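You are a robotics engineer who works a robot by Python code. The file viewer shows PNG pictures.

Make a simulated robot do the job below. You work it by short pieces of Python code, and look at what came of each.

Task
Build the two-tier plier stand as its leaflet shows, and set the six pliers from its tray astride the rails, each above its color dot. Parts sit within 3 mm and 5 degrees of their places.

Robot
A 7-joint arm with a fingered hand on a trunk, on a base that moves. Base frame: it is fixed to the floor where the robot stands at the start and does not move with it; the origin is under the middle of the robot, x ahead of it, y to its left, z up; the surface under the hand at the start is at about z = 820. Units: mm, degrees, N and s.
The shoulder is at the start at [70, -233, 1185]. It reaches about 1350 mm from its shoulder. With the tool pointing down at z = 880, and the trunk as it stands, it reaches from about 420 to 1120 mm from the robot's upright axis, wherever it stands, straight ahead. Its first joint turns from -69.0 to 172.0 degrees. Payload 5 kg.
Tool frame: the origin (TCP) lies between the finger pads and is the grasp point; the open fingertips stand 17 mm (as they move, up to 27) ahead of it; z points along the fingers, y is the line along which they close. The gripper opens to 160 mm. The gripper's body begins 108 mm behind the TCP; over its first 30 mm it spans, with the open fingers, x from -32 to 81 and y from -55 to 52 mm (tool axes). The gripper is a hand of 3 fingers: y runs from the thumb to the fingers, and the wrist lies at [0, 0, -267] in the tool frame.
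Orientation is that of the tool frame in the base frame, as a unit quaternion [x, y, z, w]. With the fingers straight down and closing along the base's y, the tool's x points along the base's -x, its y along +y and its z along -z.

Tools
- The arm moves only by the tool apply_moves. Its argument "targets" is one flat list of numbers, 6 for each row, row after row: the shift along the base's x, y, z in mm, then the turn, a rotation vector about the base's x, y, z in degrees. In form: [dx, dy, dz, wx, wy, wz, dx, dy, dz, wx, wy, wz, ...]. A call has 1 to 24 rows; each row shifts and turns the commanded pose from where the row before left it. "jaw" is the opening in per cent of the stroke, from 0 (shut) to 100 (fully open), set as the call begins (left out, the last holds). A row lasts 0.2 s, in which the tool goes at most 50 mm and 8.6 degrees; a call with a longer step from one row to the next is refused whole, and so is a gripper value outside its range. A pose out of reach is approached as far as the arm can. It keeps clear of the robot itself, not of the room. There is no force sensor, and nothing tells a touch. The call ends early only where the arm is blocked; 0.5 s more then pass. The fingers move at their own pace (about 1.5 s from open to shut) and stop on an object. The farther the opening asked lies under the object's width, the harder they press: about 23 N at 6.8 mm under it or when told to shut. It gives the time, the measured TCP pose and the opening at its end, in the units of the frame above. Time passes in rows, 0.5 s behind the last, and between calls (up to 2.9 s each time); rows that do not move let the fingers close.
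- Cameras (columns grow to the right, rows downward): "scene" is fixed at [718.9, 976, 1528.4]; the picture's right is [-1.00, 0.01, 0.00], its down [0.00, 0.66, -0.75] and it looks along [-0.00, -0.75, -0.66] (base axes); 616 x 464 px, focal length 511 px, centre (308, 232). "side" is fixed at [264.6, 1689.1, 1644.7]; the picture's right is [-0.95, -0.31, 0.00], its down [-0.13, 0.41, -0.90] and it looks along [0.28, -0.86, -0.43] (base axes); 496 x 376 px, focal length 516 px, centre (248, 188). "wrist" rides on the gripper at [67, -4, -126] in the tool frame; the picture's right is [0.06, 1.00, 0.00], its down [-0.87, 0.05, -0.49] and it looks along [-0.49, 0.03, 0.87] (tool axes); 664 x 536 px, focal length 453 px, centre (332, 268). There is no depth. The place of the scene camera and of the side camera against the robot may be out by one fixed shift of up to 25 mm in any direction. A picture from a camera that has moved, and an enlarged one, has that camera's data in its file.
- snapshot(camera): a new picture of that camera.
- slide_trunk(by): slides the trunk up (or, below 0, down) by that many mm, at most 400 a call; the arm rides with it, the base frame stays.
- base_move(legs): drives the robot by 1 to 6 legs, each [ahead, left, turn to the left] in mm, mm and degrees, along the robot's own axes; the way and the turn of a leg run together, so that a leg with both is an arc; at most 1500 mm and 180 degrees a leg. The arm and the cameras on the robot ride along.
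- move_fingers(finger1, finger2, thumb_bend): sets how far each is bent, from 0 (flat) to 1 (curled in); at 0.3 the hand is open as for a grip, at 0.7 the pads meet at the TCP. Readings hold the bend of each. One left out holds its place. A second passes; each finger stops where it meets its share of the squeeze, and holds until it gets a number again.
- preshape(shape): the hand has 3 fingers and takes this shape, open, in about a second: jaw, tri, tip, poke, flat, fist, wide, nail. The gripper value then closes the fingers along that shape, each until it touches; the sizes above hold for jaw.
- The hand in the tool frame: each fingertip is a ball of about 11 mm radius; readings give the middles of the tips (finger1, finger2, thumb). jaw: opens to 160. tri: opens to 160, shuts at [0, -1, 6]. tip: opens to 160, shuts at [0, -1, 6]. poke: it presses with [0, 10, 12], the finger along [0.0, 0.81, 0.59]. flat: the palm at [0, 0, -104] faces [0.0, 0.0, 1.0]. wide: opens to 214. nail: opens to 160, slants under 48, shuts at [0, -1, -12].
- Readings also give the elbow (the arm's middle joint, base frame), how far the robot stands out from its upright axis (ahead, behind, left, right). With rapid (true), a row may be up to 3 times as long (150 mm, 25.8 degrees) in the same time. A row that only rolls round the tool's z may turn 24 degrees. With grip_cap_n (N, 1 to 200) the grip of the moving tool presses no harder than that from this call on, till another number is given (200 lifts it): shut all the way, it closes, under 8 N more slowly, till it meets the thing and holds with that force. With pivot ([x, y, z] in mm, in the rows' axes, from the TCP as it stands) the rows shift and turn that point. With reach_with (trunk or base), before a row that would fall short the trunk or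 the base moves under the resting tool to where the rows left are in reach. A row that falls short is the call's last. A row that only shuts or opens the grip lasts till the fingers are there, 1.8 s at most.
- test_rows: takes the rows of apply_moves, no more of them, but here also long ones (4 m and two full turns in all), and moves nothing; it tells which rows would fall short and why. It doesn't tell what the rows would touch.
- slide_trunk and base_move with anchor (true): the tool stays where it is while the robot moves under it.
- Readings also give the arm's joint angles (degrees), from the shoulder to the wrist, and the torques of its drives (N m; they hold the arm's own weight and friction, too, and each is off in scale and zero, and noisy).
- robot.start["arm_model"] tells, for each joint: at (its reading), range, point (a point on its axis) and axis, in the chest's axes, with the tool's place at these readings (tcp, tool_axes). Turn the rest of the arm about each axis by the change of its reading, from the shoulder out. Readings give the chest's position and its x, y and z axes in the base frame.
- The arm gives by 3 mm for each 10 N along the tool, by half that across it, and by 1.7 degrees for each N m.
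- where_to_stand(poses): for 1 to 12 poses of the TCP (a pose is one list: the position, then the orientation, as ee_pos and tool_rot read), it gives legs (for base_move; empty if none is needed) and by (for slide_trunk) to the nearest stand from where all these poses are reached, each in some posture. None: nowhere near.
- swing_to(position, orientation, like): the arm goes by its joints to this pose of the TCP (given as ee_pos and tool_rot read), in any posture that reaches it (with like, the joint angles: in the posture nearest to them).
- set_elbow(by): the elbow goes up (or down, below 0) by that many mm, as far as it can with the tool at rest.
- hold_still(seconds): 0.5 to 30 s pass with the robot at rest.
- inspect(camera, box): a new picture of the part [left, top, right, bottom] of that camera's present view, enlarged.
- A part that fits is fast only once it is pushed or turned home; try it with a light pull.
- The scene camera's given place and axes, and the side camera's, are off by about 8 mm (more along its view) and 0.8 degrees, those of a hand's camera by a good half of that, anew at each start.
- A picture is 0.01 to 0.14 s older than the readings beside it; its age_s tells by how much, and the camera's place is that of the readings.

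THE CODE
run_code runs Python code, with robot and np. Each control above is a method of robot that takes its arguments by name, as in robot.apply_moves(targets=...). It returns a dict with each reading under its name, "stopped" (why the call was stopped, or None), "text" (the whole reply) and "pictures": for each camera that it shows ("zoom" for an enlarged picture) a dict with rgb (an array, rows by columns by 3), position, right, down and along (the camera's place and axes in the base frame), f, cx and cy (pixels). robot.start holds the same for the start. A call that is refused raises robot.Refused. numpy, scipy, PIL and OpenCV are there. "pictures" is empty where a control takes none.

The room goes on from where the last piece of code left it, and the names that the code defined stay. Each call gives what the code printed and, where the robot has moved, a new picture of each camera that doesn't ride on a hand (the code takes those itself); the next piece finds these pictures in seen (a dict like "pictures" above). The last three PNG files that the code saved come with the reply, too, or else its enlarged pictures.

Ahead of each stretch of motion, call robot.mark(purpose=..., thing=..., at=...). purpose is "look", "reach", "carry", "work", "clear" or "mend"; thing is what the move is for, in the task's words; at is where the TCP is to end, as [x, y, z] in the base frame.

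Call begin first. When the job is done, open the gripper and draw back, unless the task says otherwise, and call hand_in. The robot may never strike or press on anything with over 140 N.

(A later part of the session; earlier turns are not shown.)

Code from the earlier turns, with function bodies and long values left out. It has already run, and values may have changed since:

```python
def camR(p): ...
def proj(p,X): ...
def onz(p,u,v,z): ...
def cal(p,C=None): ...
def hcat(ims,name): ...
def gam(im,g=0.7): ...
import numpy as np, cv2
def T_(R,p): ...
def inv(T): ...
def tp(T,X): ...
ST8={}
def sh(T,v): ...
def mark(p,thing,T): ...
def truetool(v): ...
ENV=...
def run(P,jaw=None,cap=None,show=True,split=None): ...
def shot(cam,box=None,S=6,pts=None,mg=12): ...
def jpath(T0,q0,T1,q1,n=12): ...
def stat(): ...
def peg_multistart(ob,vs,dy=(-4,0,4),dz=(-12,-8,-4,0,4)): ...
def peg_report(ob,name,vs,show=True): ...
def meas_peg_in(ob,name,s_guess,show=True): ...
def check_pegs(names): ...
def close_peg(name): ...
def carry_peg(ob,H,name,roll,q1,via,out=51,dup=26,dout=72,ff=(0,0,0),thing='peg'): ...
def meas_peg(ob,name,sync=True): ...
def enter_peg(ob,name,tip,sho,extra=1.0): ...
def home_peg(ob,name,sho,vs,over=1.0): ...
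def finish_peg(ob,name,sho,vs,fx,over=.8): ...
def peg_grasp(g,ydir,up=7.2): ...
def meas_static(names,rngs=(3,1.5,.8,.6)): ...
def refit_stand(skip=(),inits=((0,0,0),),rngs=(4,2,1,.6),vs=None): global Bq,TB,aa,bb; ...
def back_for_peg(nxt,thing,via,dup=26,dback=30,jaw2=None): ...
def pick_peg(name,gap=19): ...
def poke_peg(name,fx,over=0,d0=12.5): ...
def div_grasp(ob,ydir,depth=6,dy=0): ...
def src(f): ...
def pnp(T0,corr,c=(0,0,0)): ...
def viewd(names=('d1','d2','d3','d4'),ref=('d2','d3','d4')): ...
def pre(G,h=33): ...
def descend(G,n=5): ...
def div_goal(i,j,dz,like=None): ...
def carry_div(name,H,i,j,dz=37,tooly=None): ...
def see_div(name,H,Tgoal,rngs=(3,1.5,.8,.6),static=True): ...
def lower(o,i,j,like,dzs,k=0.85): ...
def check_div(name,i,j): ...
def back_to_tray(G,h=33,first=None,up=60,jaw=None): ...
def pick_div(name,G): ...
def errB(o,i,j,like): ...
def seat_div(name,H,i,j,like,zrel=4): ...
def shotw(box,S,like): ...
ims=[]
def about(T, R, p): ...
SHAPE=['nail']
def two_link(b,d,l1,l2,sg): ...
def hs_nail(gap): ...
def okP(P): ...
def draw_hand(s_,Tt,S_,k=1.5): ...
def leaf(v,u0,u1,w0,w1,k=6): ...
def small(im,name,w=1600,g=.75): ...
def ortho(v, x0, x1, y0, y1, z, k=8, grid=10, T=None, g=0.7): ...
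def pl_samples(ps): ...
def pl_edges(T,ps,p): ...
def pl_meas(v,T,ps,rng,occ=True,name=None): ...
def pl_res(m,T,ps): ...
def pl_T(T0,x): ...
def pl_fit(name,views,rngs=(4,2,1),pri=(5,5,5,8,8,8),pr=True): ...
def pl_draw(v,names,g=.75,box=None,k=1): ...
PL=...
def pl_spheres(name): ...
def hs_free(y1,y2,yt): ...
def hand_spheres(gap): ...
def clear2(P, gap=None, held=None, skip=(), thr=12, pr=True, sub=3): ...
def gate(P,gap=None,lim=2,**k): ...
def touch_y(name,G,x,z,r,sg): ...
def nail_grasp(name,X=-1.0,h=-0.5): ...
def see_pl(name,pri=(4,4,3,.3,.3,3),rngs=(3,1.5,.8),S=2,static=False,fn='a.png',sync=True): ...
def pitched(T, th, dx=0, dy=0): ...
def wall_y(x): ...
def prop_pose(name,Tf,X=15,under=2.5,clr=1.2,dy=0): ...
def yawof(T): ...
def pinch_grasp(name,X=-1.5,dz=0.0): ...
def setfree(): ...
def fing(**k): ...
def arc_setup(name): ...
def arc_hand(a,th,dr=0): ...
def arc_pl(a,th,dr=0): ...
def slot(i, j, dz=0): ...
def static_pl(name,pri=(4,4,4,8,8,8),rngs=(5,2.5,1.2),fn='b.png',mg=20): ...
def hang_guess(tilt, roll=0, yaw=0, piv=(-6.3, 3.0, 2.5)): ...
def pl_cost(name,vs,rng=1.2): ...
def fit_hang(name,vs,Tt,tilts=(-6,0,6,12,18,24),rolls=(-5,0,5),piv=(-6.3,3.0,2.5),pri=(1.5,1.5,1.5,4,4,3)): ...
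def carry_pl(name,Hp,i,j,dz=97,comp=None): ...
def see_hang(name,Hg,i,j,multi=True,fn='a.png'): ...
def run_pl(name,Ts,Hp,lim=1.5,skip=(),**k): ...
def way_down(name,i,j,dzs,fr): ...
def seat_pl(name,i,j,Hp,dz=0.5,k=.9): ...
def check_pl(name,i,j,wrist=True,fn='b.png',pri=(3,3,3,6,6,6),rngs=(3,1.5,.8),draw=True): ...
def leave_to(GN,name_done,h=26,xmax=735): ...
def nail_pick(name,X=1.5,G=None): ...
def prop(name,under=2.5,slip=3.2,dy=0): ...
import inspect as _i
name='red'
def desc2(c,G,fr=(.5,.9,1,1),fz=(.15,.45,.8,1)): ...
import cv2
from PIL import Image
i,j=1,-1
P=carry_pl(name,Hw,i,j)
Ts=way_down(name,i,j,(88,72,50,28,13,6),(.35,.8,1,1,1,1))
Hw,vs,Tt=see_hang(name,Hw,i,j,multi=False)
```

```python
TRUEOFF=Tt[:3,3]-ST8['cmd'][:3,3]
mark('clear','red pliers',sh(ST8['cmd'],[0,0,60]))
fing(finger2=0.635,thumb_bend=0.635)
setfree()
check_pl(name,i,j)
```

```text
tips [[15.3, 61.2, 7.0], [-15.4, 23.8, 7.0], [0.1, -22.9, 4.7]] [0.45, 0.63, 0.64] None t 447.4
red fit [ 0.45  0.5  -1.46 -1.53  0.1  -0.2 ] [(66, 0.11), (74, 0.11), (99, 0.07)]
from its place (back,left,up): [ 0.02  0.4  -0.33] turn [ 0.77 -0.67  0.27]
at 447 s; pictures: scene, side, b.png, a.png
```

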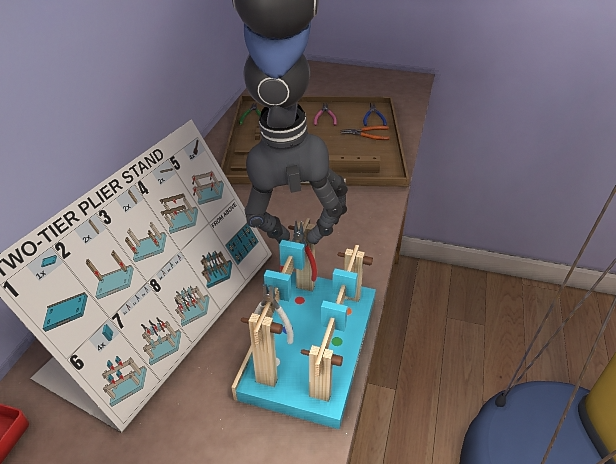

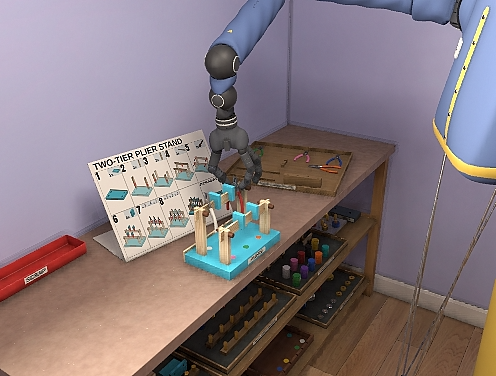

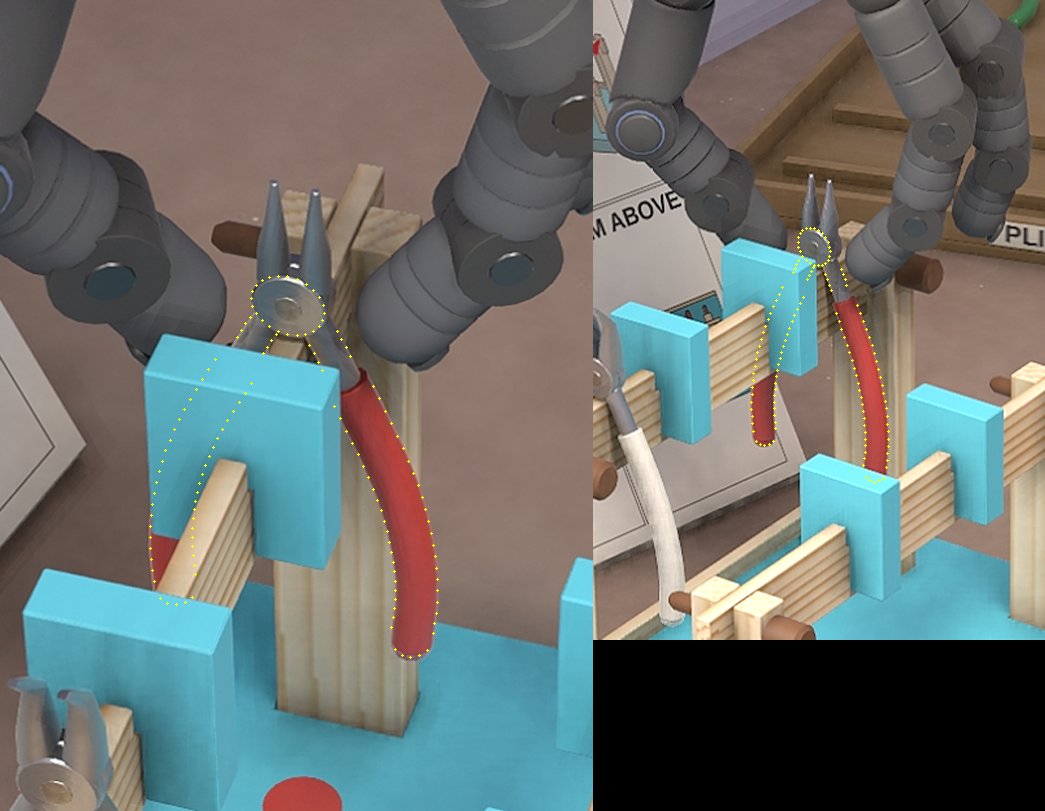

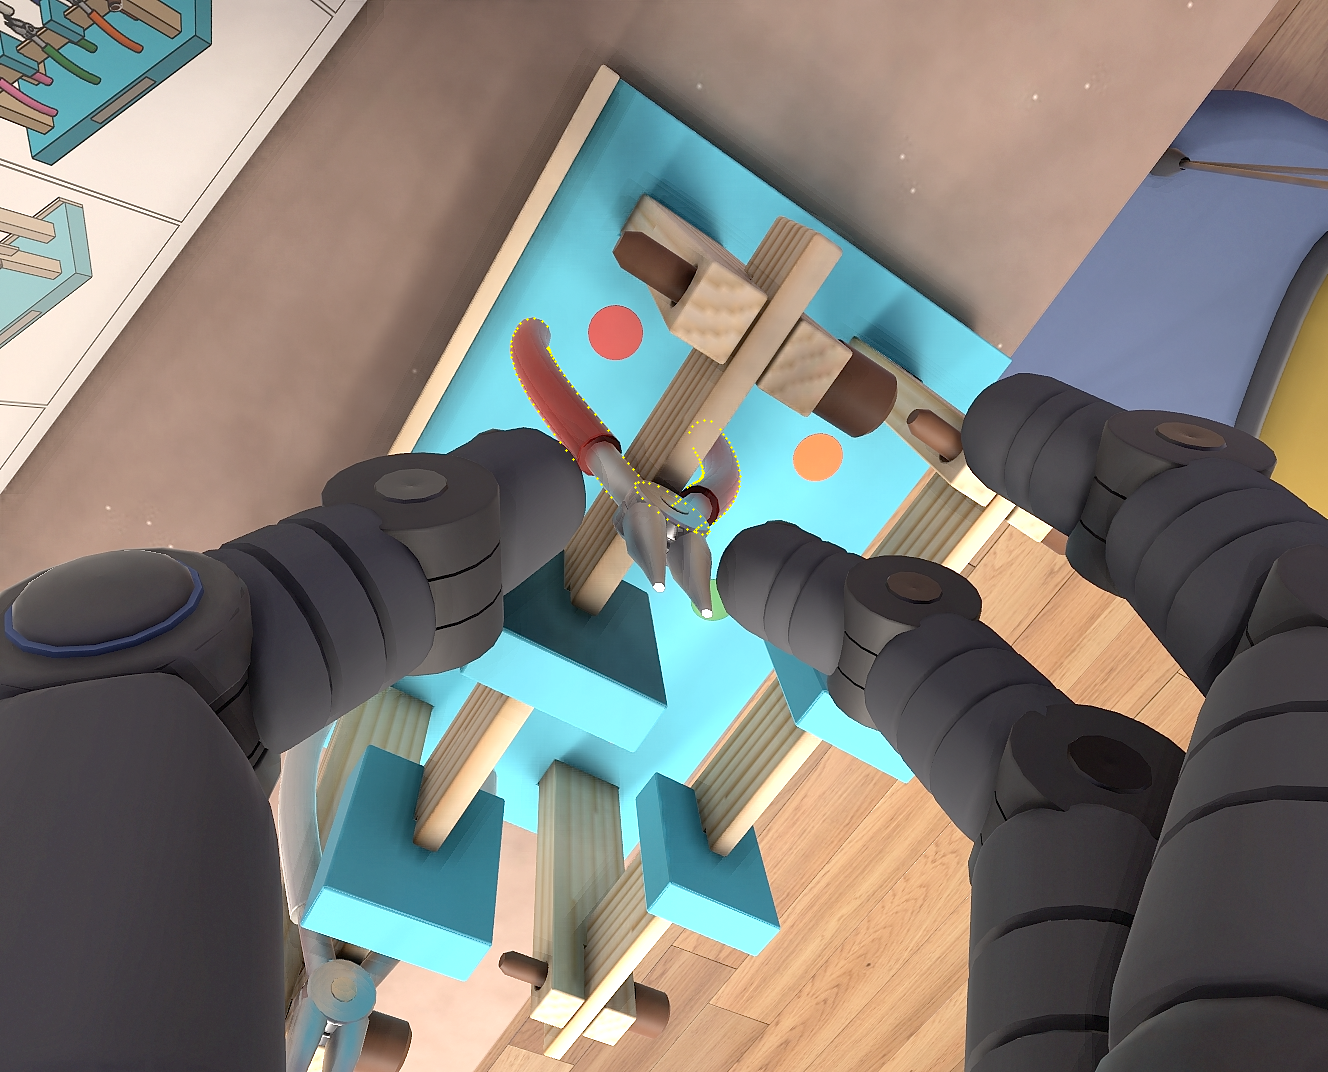

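```python
prev=name; name='blue'
GN=nail_grasp(name,X=1.5); print(GN.round(2))
P0,P=leave_to(GN,prev,h=50)
for T in P0: print(T[:3,3].round(0), round(yawof(T),1), T[:3,2].round(2))
print()
for T in P[::2]+[P[-1]]: print(T[:3,3].round(0), round(yawof(T),1), T[:3,2].round(2))
```

```text
nail grasp yaw 8.8 contacts [17.2 17.2 18.2]
[[   0.13   -0.99    0.    544.18]
 [  -0.99   -0.13    0.   -339.72]
 [   0.      0.     -1.    826.  ]
 [   0.      0.      0.      1.  ]]
clear 5 {'red': (5.2, 0.0, [-15, 24, 6]), 'd1': (4.9, 0.0, [0, -29, -6]), 'R1': (11.2, 0.0, [0, -23, 5])}
every row is in reach
clear 22 {}
every row is in reach
[ 744.  396. 1008.] -76.5 [-0.06 -0.11 -0.99]
[ 744.  396. 1012.] -76.5 [-0.06 -0.11 -0.99]
[ 744.  396. 1021.] -76.5 [-0.06 -0.11 -0.99]
[ 744.  396. 1036.] -76.5 [-0.06 -0.11 -0.99]
[ 744.  396. 1056.] -76.5 [-0.06 -0.11 -0.99]
[ 744.  396. 1076.] -76.5 [-0.06 -0.11 -0.99]

[ 744.  396. 1076.] -76.5 [-0.06 -0.11 -0.99]
[ 744.  349. 1084.] -76.8 [-0.06 -0.1  -0.99]
[ 744.  265. 1098.] -77.4 [-0.05 -0.09 -0.99]
[ 714.  176. 1100.] -78.3 [-0.05 -0.08 -1.  ]
[ 665.   95. 1093.] -79.1 [-0.04 -0.06 -1.  ]
[ 631.    8. 1075.] -79.9 [-0.03 -0.05 -1.  ]
[ 609.  -80. 1048.] -80.5 [-0.02 -0.04 -1.  ]
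[ 587. -169. 1022.] -81.1 [-0.01 -0.02 -1.  ]
[ 565. -258.  995.] -81.8 [-0.01 -0.01 -1.  ]
[ 546. -334.  955.] -82.3 [-0. -0. -1.]
[ 544. -340.  897.] -82.4 [-0.  0. -1.]
[ 544. -340.  876.] -82.4 [ 0.  0. -1.]
[ 544. -340.  876.] -82.4 [ 0.  0. -1.]
at 447 s; pictures: scene, side
```

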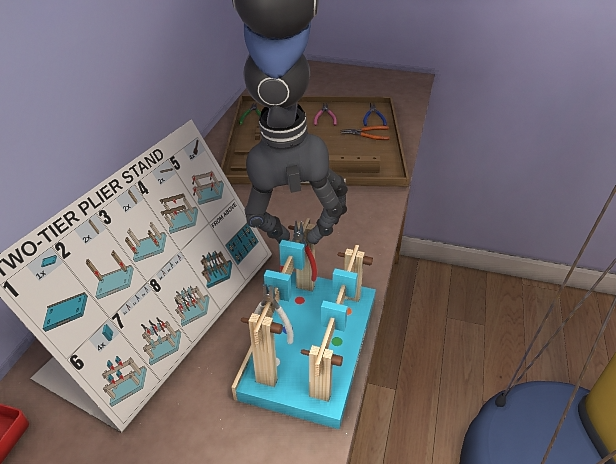

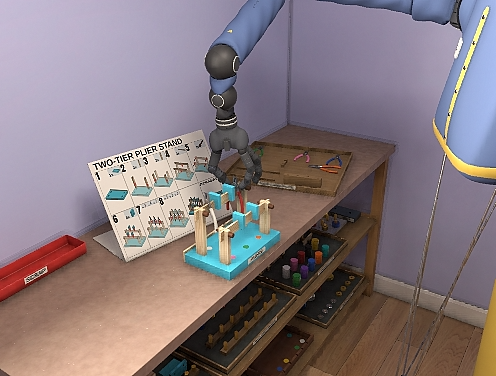

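```python
run(P0,cap=20)
mark('reach','blue pliers',GN)
run(P,jaw=15); SHAPE[0]='nail'
check_pl(prev,i,j,wrist=False)
see_pl(name)
print(ST8['r']['fingertips'],ST8['r']['shape'])
```

```text
t 448.8 ee [742.0, 396.8, 1076.8] gap 74.6 q [104, 24, -118, 104, -73, 10, -16] elbow [669, 51, 1605] stop None
  rows 5 off [-1.91  0.93  0.43] [ 0.07  0.02 -0.08] tq [50.14, -4.06, 16.5, -4.36, -0.36, 0.85, -0.26]
t 453.7 ee [542.6, -339.2, 876.0] gap 23.1 q [102, 98, -134, 99, -59, -7, -88] elbow [184, -395, 1467] stop None
  rows 22 off [-1.58  0.52  0.  ] [-0.25  0.06  0.22] tq [11.05, -14.35, 14.1, 0.22, 0.07, 0.52, -0.42]
red fit [ 0.13  0.43  0.22 -0.12  0.13  0.49] [(67, 0.1), (74, 0.11)]
from its place (back,left,up): [ 0.    0.83 -0.11] turn [ 0.62 -0.57  0.76]
blue fit [ 0.58 -1.9   0.29  0.18  0.05 -0.3 ] [(80, 0.01)]
  pivot in tool [ 0.5 -1.4 44.7] axes x [0.99 0.16 0.  ] z [ 0. -0. -1.] world [ 545.3 -340.1  831.2]
[[14.9, 22.8, -12.2], [-14.8, 22.4, -10.7], [0.3, -23.4, -12.9]] nail
at 454 s; pictures: scene, side, b.png, a.png
```

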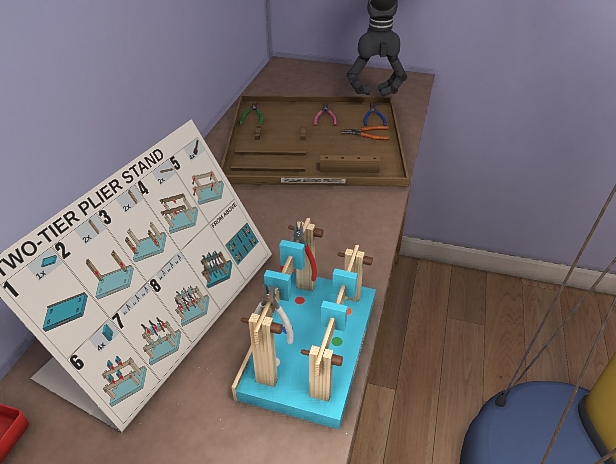

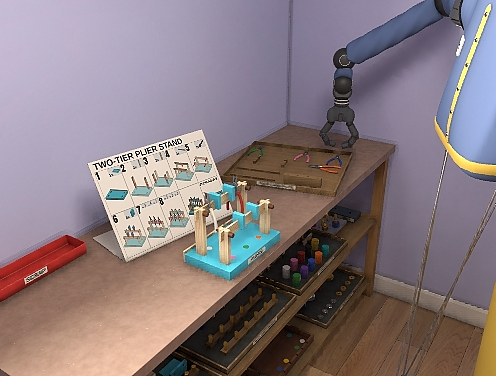

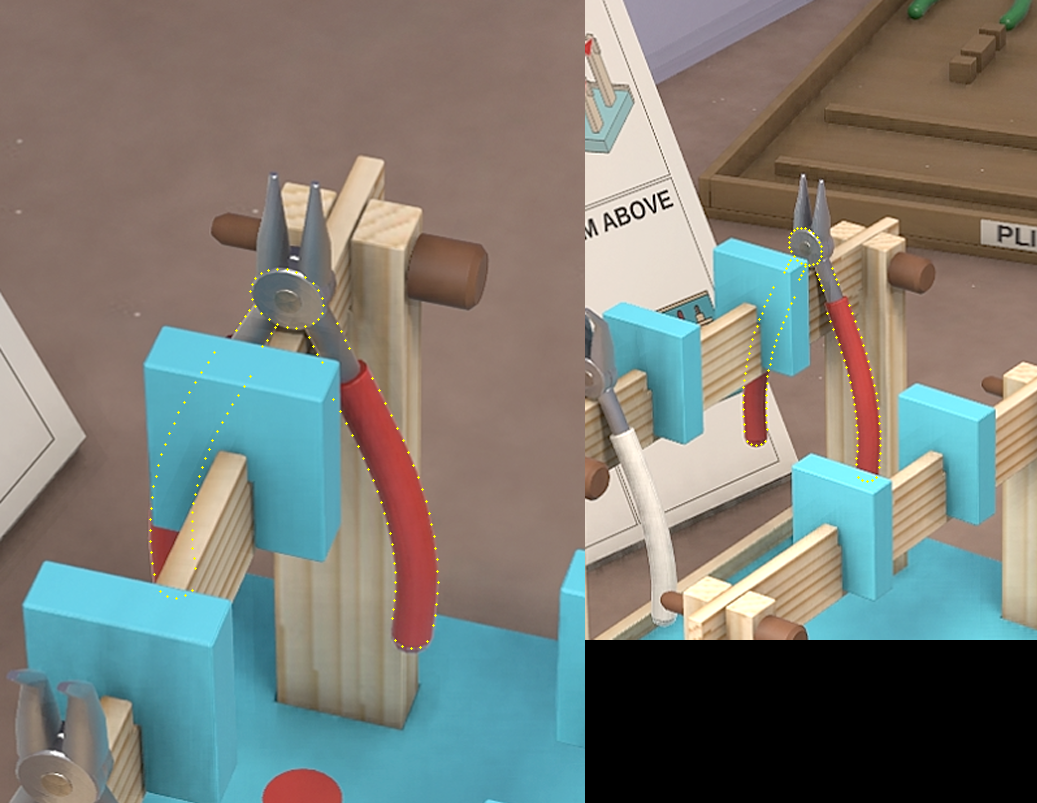

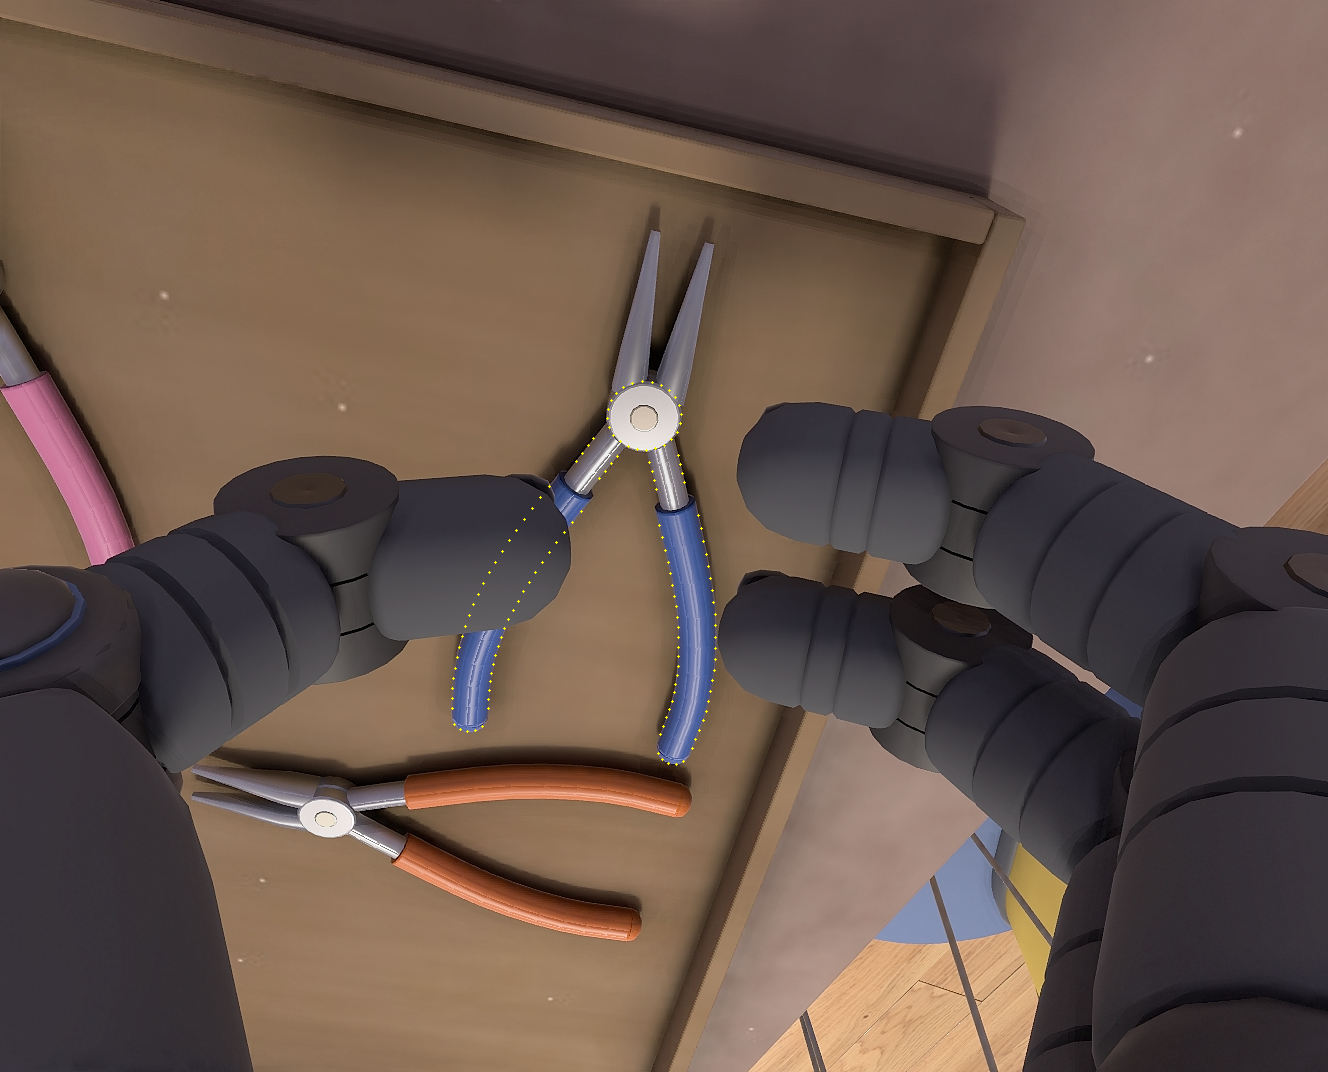

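```python
GN=nail_grasp(name,X=1.5)
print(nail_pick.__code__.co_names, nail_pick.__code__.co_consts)
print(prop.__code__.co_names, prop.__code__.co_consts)
print(ENV.keys())
for k in ENV:
    if 'tray' in k or 'wall' in k: print(k, ENV[k] if not hasattr(ENV[k],'shape') else ENV[k].shape)
clear2([ST8['cmd'],GN],gap=23,thr=15)
```

```text
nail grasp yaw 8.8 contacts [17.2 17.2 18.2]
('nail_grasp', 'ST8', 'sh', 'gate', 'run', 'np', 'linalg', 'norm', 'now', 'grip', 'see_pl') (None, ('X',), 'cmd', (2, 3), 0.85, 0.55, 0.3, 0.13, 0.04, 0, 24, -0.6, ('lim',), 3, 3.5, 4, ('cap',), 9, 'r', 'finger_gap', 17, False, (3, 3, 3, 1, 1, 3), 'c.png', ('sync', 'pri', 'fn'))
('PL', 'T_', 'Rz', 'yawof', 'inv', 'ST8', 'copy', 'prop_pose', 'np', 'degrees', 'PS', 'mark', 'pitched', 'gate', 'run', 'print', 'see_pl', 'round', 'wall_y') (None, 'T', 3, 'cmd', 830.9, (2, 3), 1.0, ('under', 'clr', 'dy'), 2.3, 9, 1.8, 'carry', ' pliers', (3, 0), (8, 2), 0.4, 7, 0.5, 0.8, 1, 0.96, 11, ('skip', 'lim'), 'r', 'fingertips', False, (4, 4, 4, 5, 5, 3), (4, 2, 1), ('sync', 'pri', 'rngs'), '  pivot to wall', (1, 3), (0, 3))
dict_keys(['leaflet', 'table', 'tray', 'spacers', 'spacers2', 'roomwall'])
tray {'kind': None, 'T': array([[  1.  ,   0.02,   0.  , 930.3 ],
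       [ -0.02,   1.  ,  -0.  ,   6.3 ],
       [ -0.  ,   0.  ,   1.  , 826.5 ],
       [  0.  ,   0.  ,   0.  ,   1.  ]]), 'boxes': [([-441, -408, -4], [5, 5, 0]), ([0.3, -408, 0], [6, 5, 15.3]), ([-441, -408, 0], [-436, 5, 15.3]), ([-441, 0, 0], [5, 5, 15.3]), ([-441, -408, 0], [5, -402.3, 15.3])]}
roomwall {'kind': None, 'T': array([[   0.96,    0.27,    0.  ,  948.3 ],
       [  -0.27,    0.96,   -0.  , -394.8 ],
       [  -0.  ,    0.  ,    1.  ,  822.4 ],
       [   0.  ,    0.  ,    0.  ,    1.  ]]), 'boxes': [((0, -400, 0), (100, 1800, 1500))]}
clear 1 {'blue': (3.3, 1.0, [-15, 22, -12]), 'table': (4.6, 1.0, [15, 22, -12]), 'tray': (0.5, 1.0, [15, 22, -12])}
at 454 s; pictures: none, as the robot has not moved
```

```python
ENV['lwall']={'kind':None,'T':ENV['tray']['T'],'boxes':[([-441,-408,0],[-436,5,15.3])]}
clear2([ST8['cmd'],GN],gap=23,thr=25)
clear2([sh(GN,[0,0,.1]),GN],gap=12,thr=25)
# check wall position in the present wrist picture
v=shot('wrist',S=2); pc=cal(v); im=v['rgb'].copy()
Tt_=ENV['tray']['T']
for X in (-441,-436):
    pts=np.array([tp(Tt_,np.array([X,y,15.3])) for y in np.linspace(-408,-200,60)])
    for q in proj(pc,pts): cv2.circle(im,(int(q[0]),int(q[1])),1,(255,255,0),-1)
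for Y in (-408,-402.3):
    pts=np.array([tp(Tt_,np.array([x,Y,15.3])) for x in np.linspace(-441,-200,60)])
    for q in proj(pc,pts): cv2.circle(im,(int(q[0]),int(q[1])),1,(0,255,255),-1)
pts=np.array([[x,wall_y(x),841.8] for x in np.linspace(490,700,40)])
for q in proj(pc,pts): cv2.circle(im,(int(q[0]),int(q[1])),1,(255,0,0),-1)
Image.fromarray(im).save('a.png')
```

```text
clear 1 {'blue': (3.3, 1.0, [-15, 22, -12]), 'table': (4.6, 1.0, [15, 22, -12]), 'tray': (0.5, 1.0, [15, 22, -12]), 'lwall': (3.0, 1.0, [-15, 45, -25])}
clear 1 {'blue': (-0.9, 0.0, [0, -18, -13]), 'table': (4.6, 1.0, [15, 17, -12]), 'tray': (0.5, 1.0, [15, 17, -12]), 'lwall': (6.5, 1.0, [-15, 44, -29])}
at 454 s; pictures: a.png
```

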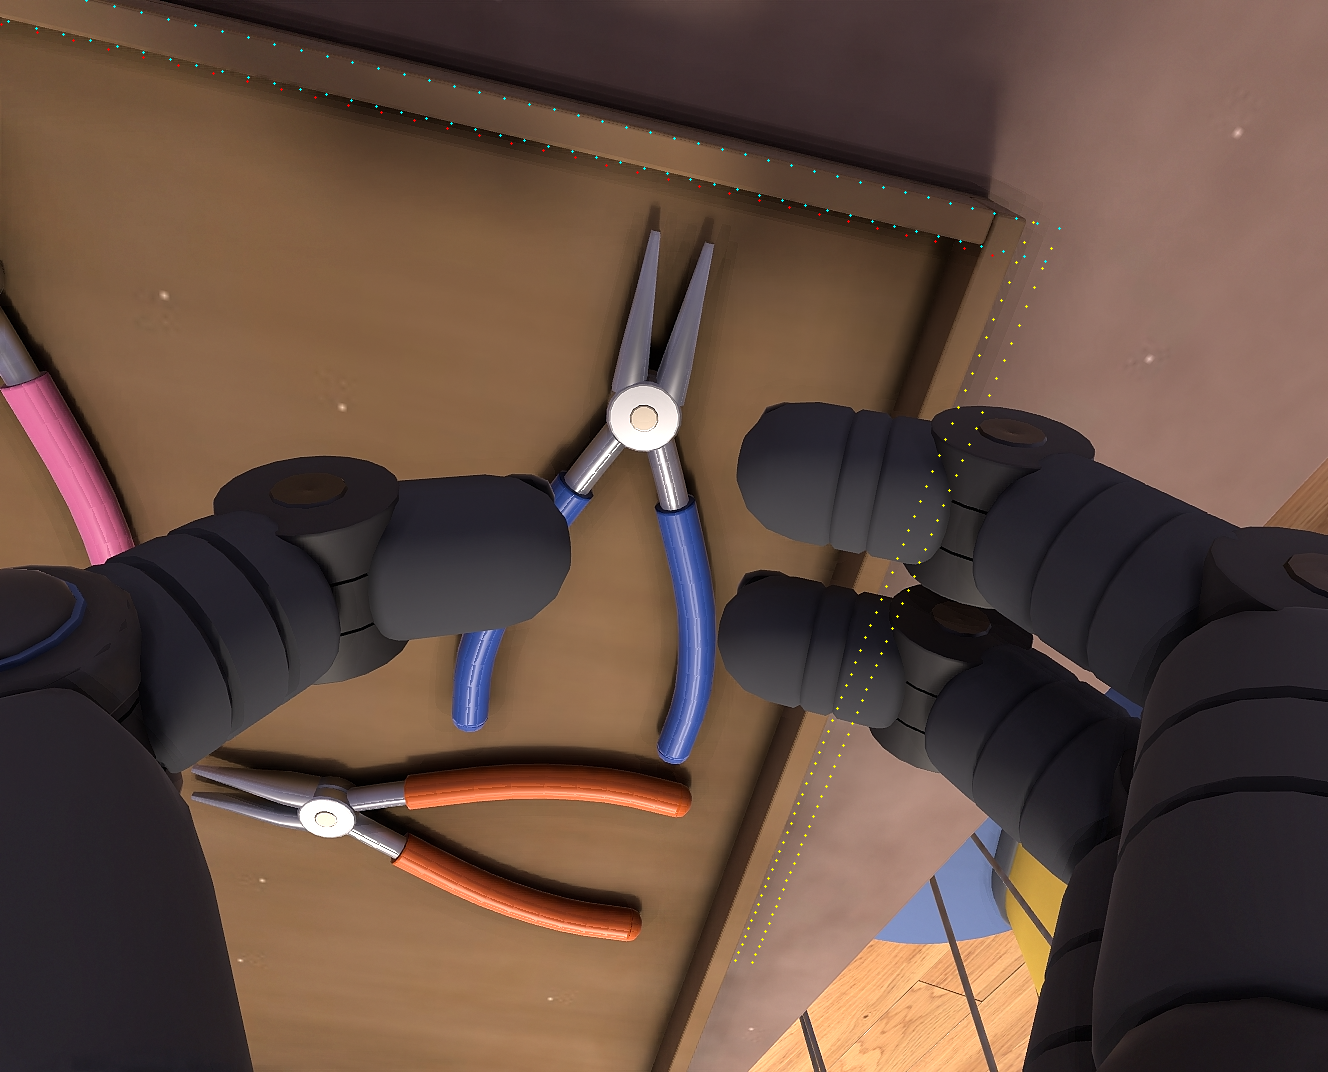

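```python
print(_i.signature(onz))
for q in [(982,244),(994,211),(1025,218),(918,415),(963,385),(859,590),(806,713),(837,720),(652,1070),(690,1070)]:
    X=onz(pc,np.array(q,float),841.8); print(q,X.round(1), tp(inv(ENV['tray']['T']),X).round(1))
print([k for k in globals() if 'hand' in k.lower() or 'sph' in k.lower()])
```

```text
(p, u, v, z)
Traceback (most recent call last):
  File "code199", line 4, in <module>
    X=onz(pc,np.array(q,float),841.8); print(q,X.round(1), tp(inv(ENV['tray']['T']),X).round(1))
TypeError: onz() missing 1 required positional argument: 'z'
at 454 s; pictures: none, as the robot has not moved
```

```python
for q in [(982,244),(994,211),(1025,218),(918,415),(963,385),(859,590),(806,713),(837,720),(652,1070),(690,1070)]:
    X=onz(pc,q[0],q[1],841.8); print(q,X.round(1), tp(inv(ENV['tray']['T']),X).round(1))
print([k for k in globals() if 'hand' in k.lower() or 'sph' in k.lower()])
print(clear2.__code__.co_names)
```

```text
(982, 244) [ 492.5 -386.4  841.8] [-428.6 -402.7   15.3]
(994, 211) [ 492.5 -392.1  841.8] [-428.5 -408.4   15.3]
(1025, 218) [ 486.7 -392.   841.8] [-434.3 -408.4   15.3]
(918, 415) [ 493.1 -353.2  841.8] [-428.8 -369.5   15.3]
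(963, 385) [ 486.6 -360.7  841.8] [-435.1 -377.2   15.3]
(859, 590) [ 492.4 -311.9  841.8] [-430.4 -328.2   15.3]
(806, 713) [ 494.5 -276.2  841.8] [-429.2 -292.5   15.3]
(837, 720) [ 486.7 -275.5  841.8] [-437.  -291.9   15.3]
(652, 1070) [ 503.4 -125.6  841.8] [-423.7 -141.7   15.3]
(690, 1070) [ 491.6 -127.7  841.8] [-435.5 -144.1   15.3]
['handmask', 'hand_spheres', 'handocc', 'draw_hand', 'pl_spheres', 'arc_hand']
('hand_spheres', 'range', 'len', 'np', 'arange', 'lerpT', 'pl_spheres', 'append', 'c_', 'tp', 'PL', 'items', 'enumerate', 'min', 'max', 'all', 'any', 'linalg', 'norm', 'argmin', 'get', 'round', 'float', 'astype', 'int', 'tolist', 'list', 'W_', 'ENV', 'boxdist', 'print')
at 454 s; pictures: none, as the robot has not moved
```

```python
ENV['lwall']['boxes']=[([-434.6,-408,0],[-428.7,5,15.3])]
ENV['tray']['boxes'][2]=([-434.6,-408,0],[-428.7,5,15.3])
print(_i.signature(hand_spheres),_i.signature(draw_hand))
for gap in (23,20,17,14):
    for dy in (0,-1.5,-3):
        G=GN@T_(np.eye(3),[0,dy,0])
        o=clear2([sh(G,[0,0,.1]),G],gap=gap,thr=25,pr=False)
        print(gap,dy,{k:o[k] for k in ('blue','lwall')})
HS=hand_spheres(23); HS=np.array(HS); m=(HS[:,0]<-5)&(HS[:,1]>0)&(HS[:,2]>-60); print(HS[m].round(1))
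```

```text
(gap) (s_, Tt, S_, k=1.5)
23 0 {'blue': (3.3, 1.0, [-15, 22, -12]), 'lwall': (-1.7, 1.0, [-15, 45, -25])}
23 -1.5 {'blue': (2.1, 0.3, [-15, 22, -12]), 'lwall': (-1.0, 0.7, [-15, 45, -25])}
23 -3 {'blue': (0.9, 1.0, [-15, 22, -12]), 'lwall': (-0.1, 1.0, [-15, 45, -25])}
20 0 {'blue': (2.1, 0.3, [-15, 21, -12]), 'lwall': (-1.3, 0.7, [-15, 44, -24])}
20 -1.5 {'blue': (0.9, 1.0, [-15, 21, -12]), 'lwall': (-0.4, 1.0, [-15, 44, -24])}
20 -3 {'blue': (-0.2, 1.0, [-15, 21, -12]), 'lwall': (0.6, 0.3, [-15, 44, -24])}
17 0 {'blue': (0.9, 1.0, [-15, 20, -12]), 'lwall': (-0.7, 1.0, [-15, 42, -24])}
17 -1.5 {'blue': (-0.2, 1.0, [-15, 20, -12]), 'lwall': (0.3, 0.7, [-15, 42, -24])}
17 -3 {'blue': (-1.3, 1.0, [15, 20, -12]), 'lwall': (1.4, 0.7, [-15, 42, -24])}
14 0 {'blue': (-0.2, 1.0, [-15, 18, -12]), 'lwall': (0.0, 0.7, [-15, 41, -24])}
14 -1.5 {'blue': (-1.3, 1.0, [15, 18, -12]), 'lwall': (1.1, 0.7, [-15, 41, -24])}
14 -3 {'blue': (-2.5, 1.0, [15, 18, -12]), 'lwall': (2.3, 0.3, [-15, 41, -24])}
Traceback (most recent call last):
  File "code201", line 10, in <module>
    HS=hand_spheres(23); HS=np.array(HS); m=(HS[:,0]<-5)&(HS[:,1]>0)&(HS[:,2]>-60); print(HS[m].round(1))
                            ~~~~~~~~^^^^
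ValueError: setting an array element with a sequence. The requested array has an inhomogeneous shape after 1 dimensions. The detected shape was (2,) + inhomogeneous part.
at 454 s; pictures: none, as the robot has not moved
```

```python
HS=hand_spheres(23); print(type(HS),[np.shape(h) for h in HS])
C_,R_=HS; C_=np.array(C_); R_=np.array(R_)
m=(C_[:,0]<-5)&(C_[:,1]>0)&(C_[:,2]>-62); print(np.c_[C_[m],R_[m]].round(1))
Tt=truetool(v); print(Tt.round(2))
ims=[]
for cam in ('scene','side'):
    s=shot(cam,pts=tp(Tt,C_[C_[:,2]>-75]),mg=6); ps=cal(s); im=s['rgb'].copy()
    im=np.array(Image.fromarray(gam(im) if 'gam' in globals() else im).resize((im.shape[1]*2,im.shape[0]*2),Image.LANCZOS))
    for c_,r_ in zip(C_[m],R_[m]):
        X=tp(Tt,c_); vd=X-np.array(s['position']); vd/=np.linalg.norm(vd); u1=np.cross(vd,[0,0,1.]);u1/=np.linalg.norm(u1);u2=np.cross(vd,u1)
        for q in proj(ps,np.array([X+r_*(np.cos(a)*u1+np.sin(a)*u2) for a in np.linspace(0,2*np.pi,24)])): cv2.circle(im,(int(q[0]*2),int(q[1]*2)),1,(255,255,0),-1)
    ims.append(im)
Image.fromarray(hcat(ims)).save('a.png') if isinstance(hcat(ims),np.ndarray) else hcat(ims).save('a.png')
```

```text
<class 'tuple'> [(89, 4), ()]
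Traceback (most recent call last):
  File "code202", line 4, in <module>
    m=(C_[:,0]<-5)&(C_[:,1]>0)&(C_[:,2]>-62); print(np.c_[C_[m],R_[m]].round(1))
                                                                ~~^^^
IndexError: too many indices for array: array is 0-dimensional, but 1 were indexed
at 454 s; pictures: none, as the robot has not moved
```

```python
C_=HS[0][:,:3]; R_=HS[0][:,3]
m=(C_[:,0]<-5)&(C_[:,1]>0)&(C_[:,2]>-62); print(np.c_[C_[m],R_[m]].round(1))
Tt=truetool(v); print(Tt.round(2))
ims=[]
for cam in ('scene','side'):
    s=shot(cam,pts=tp(Tt,C_[(C_[:,2]>-75)&(C_[:,1]>-10)]),mg=8); ps=cal(s); im=s['rgb'].copy()
    im=(255*(im/255.)**0.6).astype(np.uint8)
    im=np.array(Image.fromarray(im).resize((im.shape[1]*3,im.shape[0]*3),Image.LANCZOS))
    for c_,r_ in zip(C_[m],R_[m]):
        X=tp(Tt,c_); vd=X-np.array(s['position']); vd/=np.linalg.norm(vd); u1=np.cross(vd,[0,0,1.]);u1/=np.linalg.norm(u1);u2=np.cross(vd,u1)
        for q in proj(ps,np.array([X+r_*(np.cos(a)*u1+np.sin(a)*u2) for a in np.linspace(0,2*np.pi,24)])): cv2.circle(im,(int(q[0]*3),int(q[1]*3)),1,(255,255,0),-1)
    ims.append(im)
o=hcat(ims); (Image.fromarray(o) if isinstance(o,np.ndarray) else o).save('a.png')
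```

```text
[[-15.   22.5 -11.8  11. ]
 [-15.   26.2 -13.9  11.2]
 [-15.   30.  -16.1  11.3]
 [-15.   33.7 -18.2  11.5]
 [-15.   37.4 -20.3  11.7]
 [-15.   41.2 -22.5  11.8]
 [-15.   44.9 -24.6  12. ]
 [-15.   44.9 -24.6  12. ]
 [-15.   48.8 -30.3  12.2]
 [-15.   52.7 -36.1  12.5]
 [-15.   56.5 -41.8  12.8]
 [-15.   60.4 -47.5  13. ]
 [-15.   64.3 -53.2  13.2]
 [-15.   68.2 -59.   13.5]
 [-15.   68.2 -59.   13.5]]
[[   0.13   -0.99    0.    543.54]
 [  -0.99   -0.13   -0.   -339.75]
 [   0.     -0.     -1.    875.78]
 [   0.      0.      0.      1.  ]]
Traceback (most recent call last):
  File "code203", line 14, in <module>
    o=hcat(ims); (Image.fromarray(o) if isinstance(o,np.ndarray) else o).save('a.png')
TypeError: hcat() missing 1 required positional argument: 'name'
at 454 s; pictures: 3915_zoom.png, 3919_zoom.png
```

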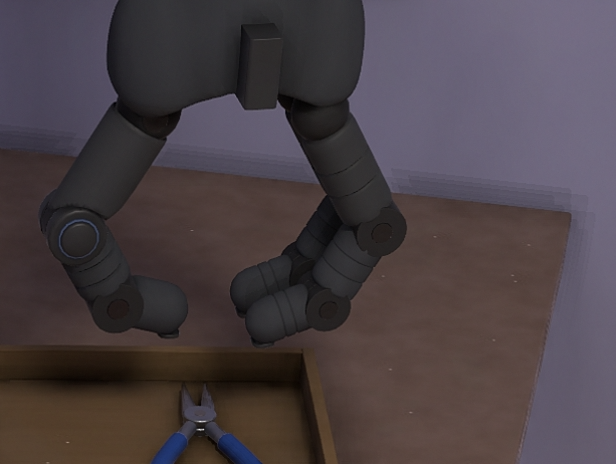

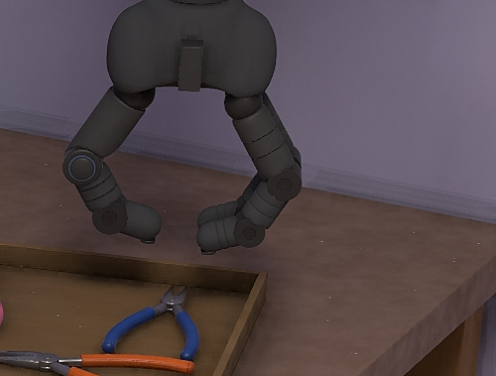

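```python
SS={}
ims=[]
for cam in ('scene','side'):
    s=shot(cam,pts=tp(Tt,C_[(C_[:,2]>-75)]),mg=8); ps=cal(s); im=s['rgb'].copy(); SS[cam]=(s,ps)
    im=(255*(im/255.)**0.55).astype(np.uint8)
    im=np.array(Image.fromarray(im).resize((im.shape[1]*3,im.shape[0]*3),Image.LANCZOS))
    for c_,r_ in zip(C_[m][[0,6,13]],R_[m][[0,6,13]]):
        X=tp(Tt,c_); vd=X-np.array(s['position']); vd/=np.linalg.norm(vd); u1=np.cross(vd,[0,0,1.]);u1/=np.linalg.norm(u1);u2=np.cross(vd,u1)
        for q in proj(ps,np.array([X+r_*(np.cos(a)*u1+np.sin(a)*u2) for a in np.linspace(0,2*np.pi,24)])): cv2.circle(im,(int(q[0]*3),int(q[1]*3)),1,(255,255,0),-1)
        q=proj(ps,np.array([tp(Tt,c_+[-11,0,0])]))[0]; cv2.circle(im,(int(q[0]*3),int(q[1]*3)),2,(255,0,0),-1)
    Image.fromarray(im).save({'scene':'a.png','side':'b.png'}[cam])
```

```text
at 454 s; pictures: a.png, b.png
```

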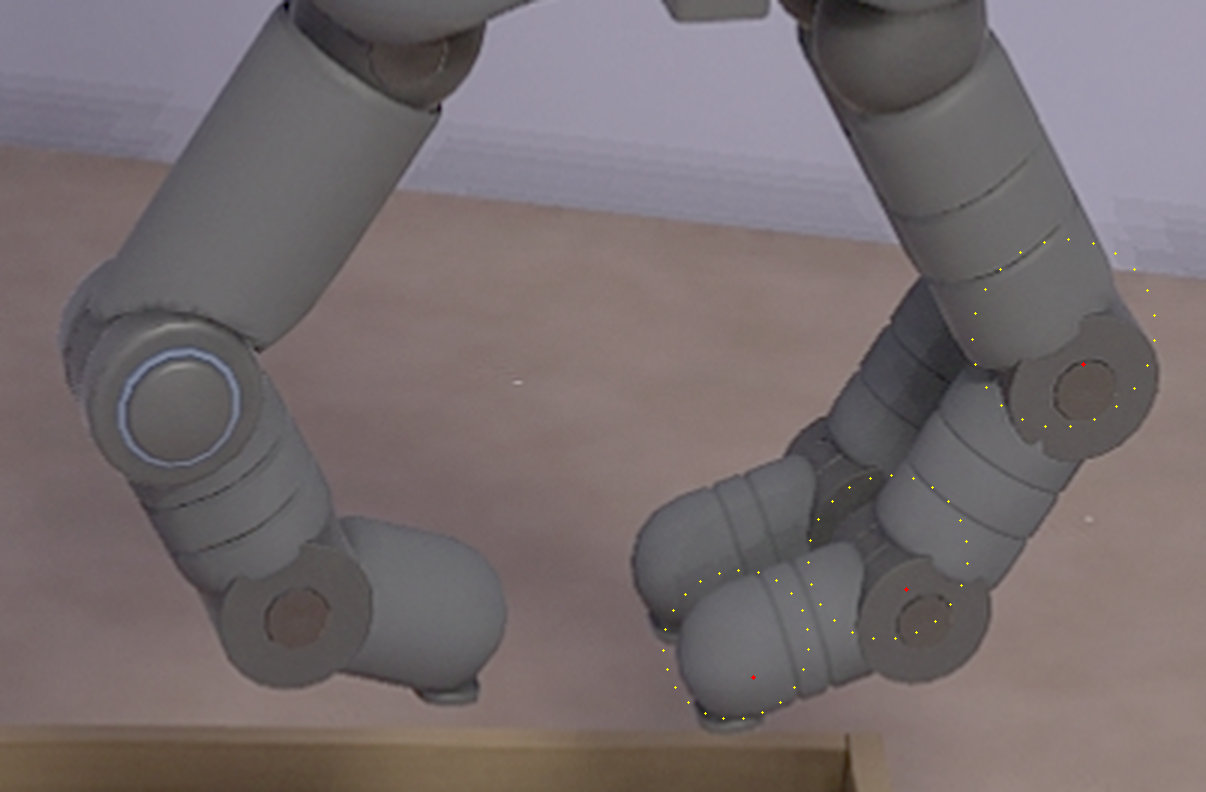

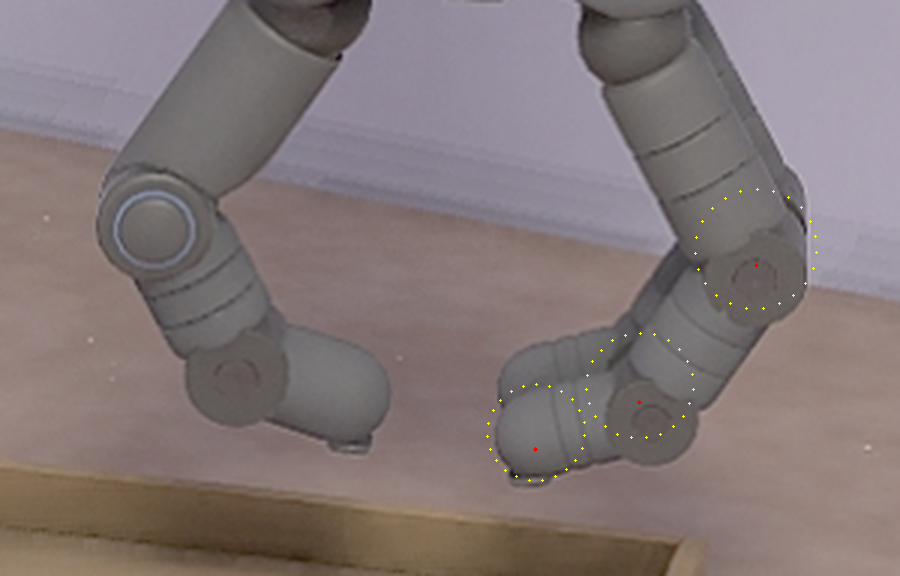

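```python
Ti=inv(Tt)
def ray(pc,u,v_):
    a=onz(pc,u,v_,800.); b=onz(pc,u,v_,700.); d=(b-a)/np.linalg.norm(b-a); return a,d
def tri(rays):
    A=np.zeros((3,3));b=np.zeros(3)
    for a,d in rays:
        M=np.eye(3)-np.outer(d,d);A+=M;b+=M@a
    return np.linalg.solve(A,b)
for nm,(u,w),xs in (('f1 dist',(1012,432),(25,26,27)),('f2 dist',(962,620),(-5,-4,-3)),('th dist',(308,490),(11,12,13))):
    a,d=ray(pc,u,w); a=tp(Ti,a); d=Ti[:3,:3]@d
    print(nm,[ (a+d*(x-a[0])/d[0]).round(1).tolist() for x in xs])
for nm,q1,q2 in (('f2 dist',(925,622),(651,419)),('f2 mid',(1085,391),(755,278)),('th dist',(297,619),(236,378)),('th nail front',(478,697),(370,447))):
    X=tri([ray(SS['scene'][1],q1[0]/3,q1[1]/3),ray(SS['side'][1],q2[0]/3,q2[1]/3)]); print(nm,tp(Ti,X).round(1))
    a,d=ray(SS['scene'][1],q1[0]/3,q1[1]/3); a=tp(Ti,a); d=Ti[:3,:3]@d
    x=-26 if nm[0]=='f' else (-12 if 'dist' in nm else -4); print('   scene only',(a+d*(x-a[0])/d[0]).round(1))
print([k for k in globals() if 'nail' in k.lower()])
```

```text
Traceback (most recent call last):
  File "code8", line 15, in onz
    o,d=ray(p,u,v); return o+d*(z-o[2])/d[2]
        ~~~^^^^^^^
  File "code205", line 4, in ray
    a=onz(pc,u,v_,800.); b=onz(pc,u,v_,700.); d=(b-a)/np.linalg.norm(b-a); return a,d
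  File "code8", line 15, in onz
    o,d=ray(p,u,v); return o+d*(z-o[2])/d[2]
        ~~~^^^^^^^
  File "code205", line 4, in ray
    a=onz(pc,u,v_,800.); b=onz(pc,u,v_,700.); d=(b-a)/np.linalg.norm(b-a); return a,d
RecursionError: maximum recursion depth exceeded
at 454 s; pictures: none, as the robot has not moved
```

```python
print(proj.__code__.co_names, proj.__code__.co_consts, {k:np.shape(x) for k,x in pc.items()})
import types
def uses(n):
    out=[]
    for k,g in globals().items():
        if isinstance(g,types.FunctionType):
            cs=[g.__code__]+[c for c in g.__code__.co_consts if isinstance(c,types.CodeType)]
            if any(n in c.co_names for c in cs): out.append(k)
    return out
print(uses('ray'),uses('tri'))
import dis; dis.dis(proj)
```

```text
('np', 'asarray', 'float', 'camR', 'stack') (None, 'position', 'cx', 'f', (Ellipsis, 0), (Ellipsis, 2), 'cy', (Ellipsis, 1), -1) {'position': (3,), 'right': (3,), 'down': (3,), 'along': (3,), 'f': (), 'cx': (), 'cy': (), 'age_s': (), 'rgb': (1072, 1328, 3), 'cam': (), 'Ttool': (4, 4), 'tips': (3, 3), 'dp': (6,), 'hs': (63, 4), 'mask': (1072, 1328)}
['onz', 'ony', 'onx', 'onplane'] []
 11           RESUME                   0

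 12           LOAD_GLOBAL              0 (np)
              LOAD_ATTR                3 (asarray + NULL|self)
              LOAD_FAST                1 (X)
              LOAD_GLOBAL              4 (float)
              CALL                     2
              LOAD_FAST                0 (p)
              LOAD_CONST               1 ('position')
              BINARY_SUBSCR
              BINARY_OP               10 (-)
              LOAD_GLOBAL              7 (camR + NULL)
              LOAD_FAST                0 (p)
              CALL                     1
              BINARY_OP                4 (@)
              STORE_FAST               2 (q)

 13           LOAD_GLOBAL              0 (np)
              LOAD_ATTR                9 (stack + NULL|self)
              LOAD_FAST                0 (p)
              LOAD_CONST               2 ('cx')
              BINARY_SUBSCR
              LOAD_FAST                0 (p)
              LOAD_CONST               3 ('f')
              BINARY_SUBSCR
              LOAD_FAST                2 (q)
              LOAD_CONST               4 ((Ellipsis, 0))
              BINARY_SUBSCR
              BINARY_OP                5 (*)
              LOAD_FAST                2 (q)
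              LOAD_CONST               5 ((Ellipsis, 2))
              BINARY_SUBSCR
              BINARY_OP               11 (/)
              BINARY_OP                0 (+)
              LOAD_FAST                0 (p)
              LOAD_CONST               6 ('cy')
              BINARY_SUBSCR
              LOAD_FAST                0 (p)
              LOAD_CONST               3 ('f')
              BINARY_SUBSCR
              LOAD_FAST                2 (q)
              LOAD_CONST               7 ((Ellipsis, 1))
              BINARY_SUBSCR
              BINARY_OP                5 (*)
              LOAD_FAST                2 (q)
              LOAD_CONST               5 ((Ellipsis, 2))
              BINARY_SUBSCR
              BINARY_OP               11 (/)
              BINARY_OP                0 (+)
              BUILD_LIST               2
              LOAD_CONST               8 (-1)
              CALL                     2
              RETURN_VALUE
at 454 s; pictures: none, as the robot has not moved
```

```python
def ray(p,u,v):
    d=camR(p)@np.array([(u-p['cx'])/p['f'],(v-p['cy'])/p['f'],1.0]); return np.asarray(p['position'],float),d/np.linalg.norm(d)
print(onz(pc,982,244,841.8).round(1))
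for nm,(u,w),xs in (('f1 dist',(1012,432),(25,26,27)),('f2 dist',(962,620),(-5,-4,-3)),('th dist',(308,490),(11,12,13))):
    a,d=ray(pc,u,w); a=tp(Ti,a); d=Ti[:3,:3]@d
    print(nm,[ (a+d*(x-a[0])/d[0]).round(1).tolist() for x in xs])
for nm,q1,q2 in (('f2 dist',(925,622),(651,419)),('f2 mid',(1085,391),(755,278)),('th dist',(297,619),(236,378)),('th nail front',(478,697),(370,447))):
    X=tri([ray(SS['scene'][1],q1[0]/3,q1[1]/3),ray(SS['side'][1],q2[0]/3,q2[1]/3)]); print(nm,tp(Ti,X).round(1))
    a,d=ray(SS['scene'][1],q1[0]/3,q1[1]/3); a=tp(Ti,a); d=Ti[:3,:3]@d
    x=-26 if nm[0]=='f' else (-12 if 'dist' in nm else -4); print('   scene only',(a+d*(x-a[0])/d[0]).round(1))
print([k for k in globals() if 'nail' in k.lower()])
```

```text
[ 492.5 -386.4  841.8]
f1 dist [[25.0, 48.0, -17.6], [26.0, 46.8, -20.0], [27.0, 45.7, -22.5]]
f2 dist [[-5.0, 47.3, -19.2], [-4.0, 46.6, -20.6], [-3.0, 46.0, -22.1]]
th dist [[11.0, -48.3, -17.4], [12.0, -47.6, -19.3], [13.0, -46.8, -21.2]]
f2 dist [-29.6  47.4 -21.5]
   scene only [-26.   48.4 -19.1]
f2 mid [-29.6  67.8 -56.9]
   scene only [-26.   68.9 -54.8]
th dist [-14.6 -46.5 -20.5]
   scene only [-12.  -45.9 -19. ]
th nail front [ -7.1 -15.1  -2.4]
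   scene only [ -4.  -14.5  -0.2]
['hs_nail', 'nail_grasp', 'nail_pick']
at 454 s; pictures: none, as the robot has not moved
```

```python
def wallclr(T):
    segs=[((22.5,-11.3),(47,-20),10.5),((47,-20),(47,-20.01),10),((47.5,-20.8),(68,-55.5),10.3)]
    W=np.array([tp(ENV['tray']['T'],np.array([-428.7,y,15.3])) for y in np.arange(-405,-280,1.)]); Q=tp(inv(T),W); Q=Q[np.abs(Q[:,0])<26.5][:,1:]
    best=99
    for a,b,r in segs:
        a=np.array(a);b=np.array(b); t=np.clip((Q-a)@(b-a)/((b-a)@(b-a)),0,1); best=min(best,(np.linalg.norm(Q-a-t[:,None]*(b-a),axis=1)-r).min())
    return best
GN=nail_grasp(name,X=1.5); c=ST8['cmd']
def at_(s,z):
    T=GN@T_(np.eye(3),[0,-s,0]); T[2,3]=z; return T
P=[c]+[at_(s,z) for s,z in ((.5,868),(1.5,853),(2.5,841),(4,834.5),(5.5,831.6),(6,830.6),(10,830.3),(16,830.2),(21,830.2),(24,830.2))]
print([round(wallclr(T),1) for T in P]); okP(P)
mark('work','blue pliers',P[-1])
run(P,cap=20)
PL[name]['T'][:3,3]+=-GN[:3,1]*16
see_pl(name,pri=(6,6,2,.3,.3,12),rngs=(6,3,1.5,.8))
```

```text
nail grasp yaw 8.8 contacts [17.2 17.2 18.2]
[np.float64(40.4), np.float64(33.6), np.float64(19.8), np.float64(8.8), np.float64(3.2), np.float64(1.3), np.float64(0.7), np.float64(3.4), np.float64(8.4), np.float64(12.8), np.float64(15.4)]
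every row is in reach
t 456.1 ee [568.8, -337.2, 831.3] gap 24.1 q [98, 90, -138, 94, -50, -3, -85] elbow [249, -386, 1478] stop None
  rows 10 off [0.25 1.34 1.1 ] [ 0.05  0.21 -0.12] tq [13.39, -9.79, 14.79, -1.59, 0.57, 0.18, -0.34]
blue fit [ -2.74   2.07  -0.24   1.23 -12.69  -1.08] [(58, 0.31)]
  pivot in tool [-4.   9.7 -0.5] axes x [0.99 0.17 0.03] z [-0.01  0.22 -0.98] world [ 558.5 -335.9  830.9]
at 456 s; pictures: scene, side, a.png
```

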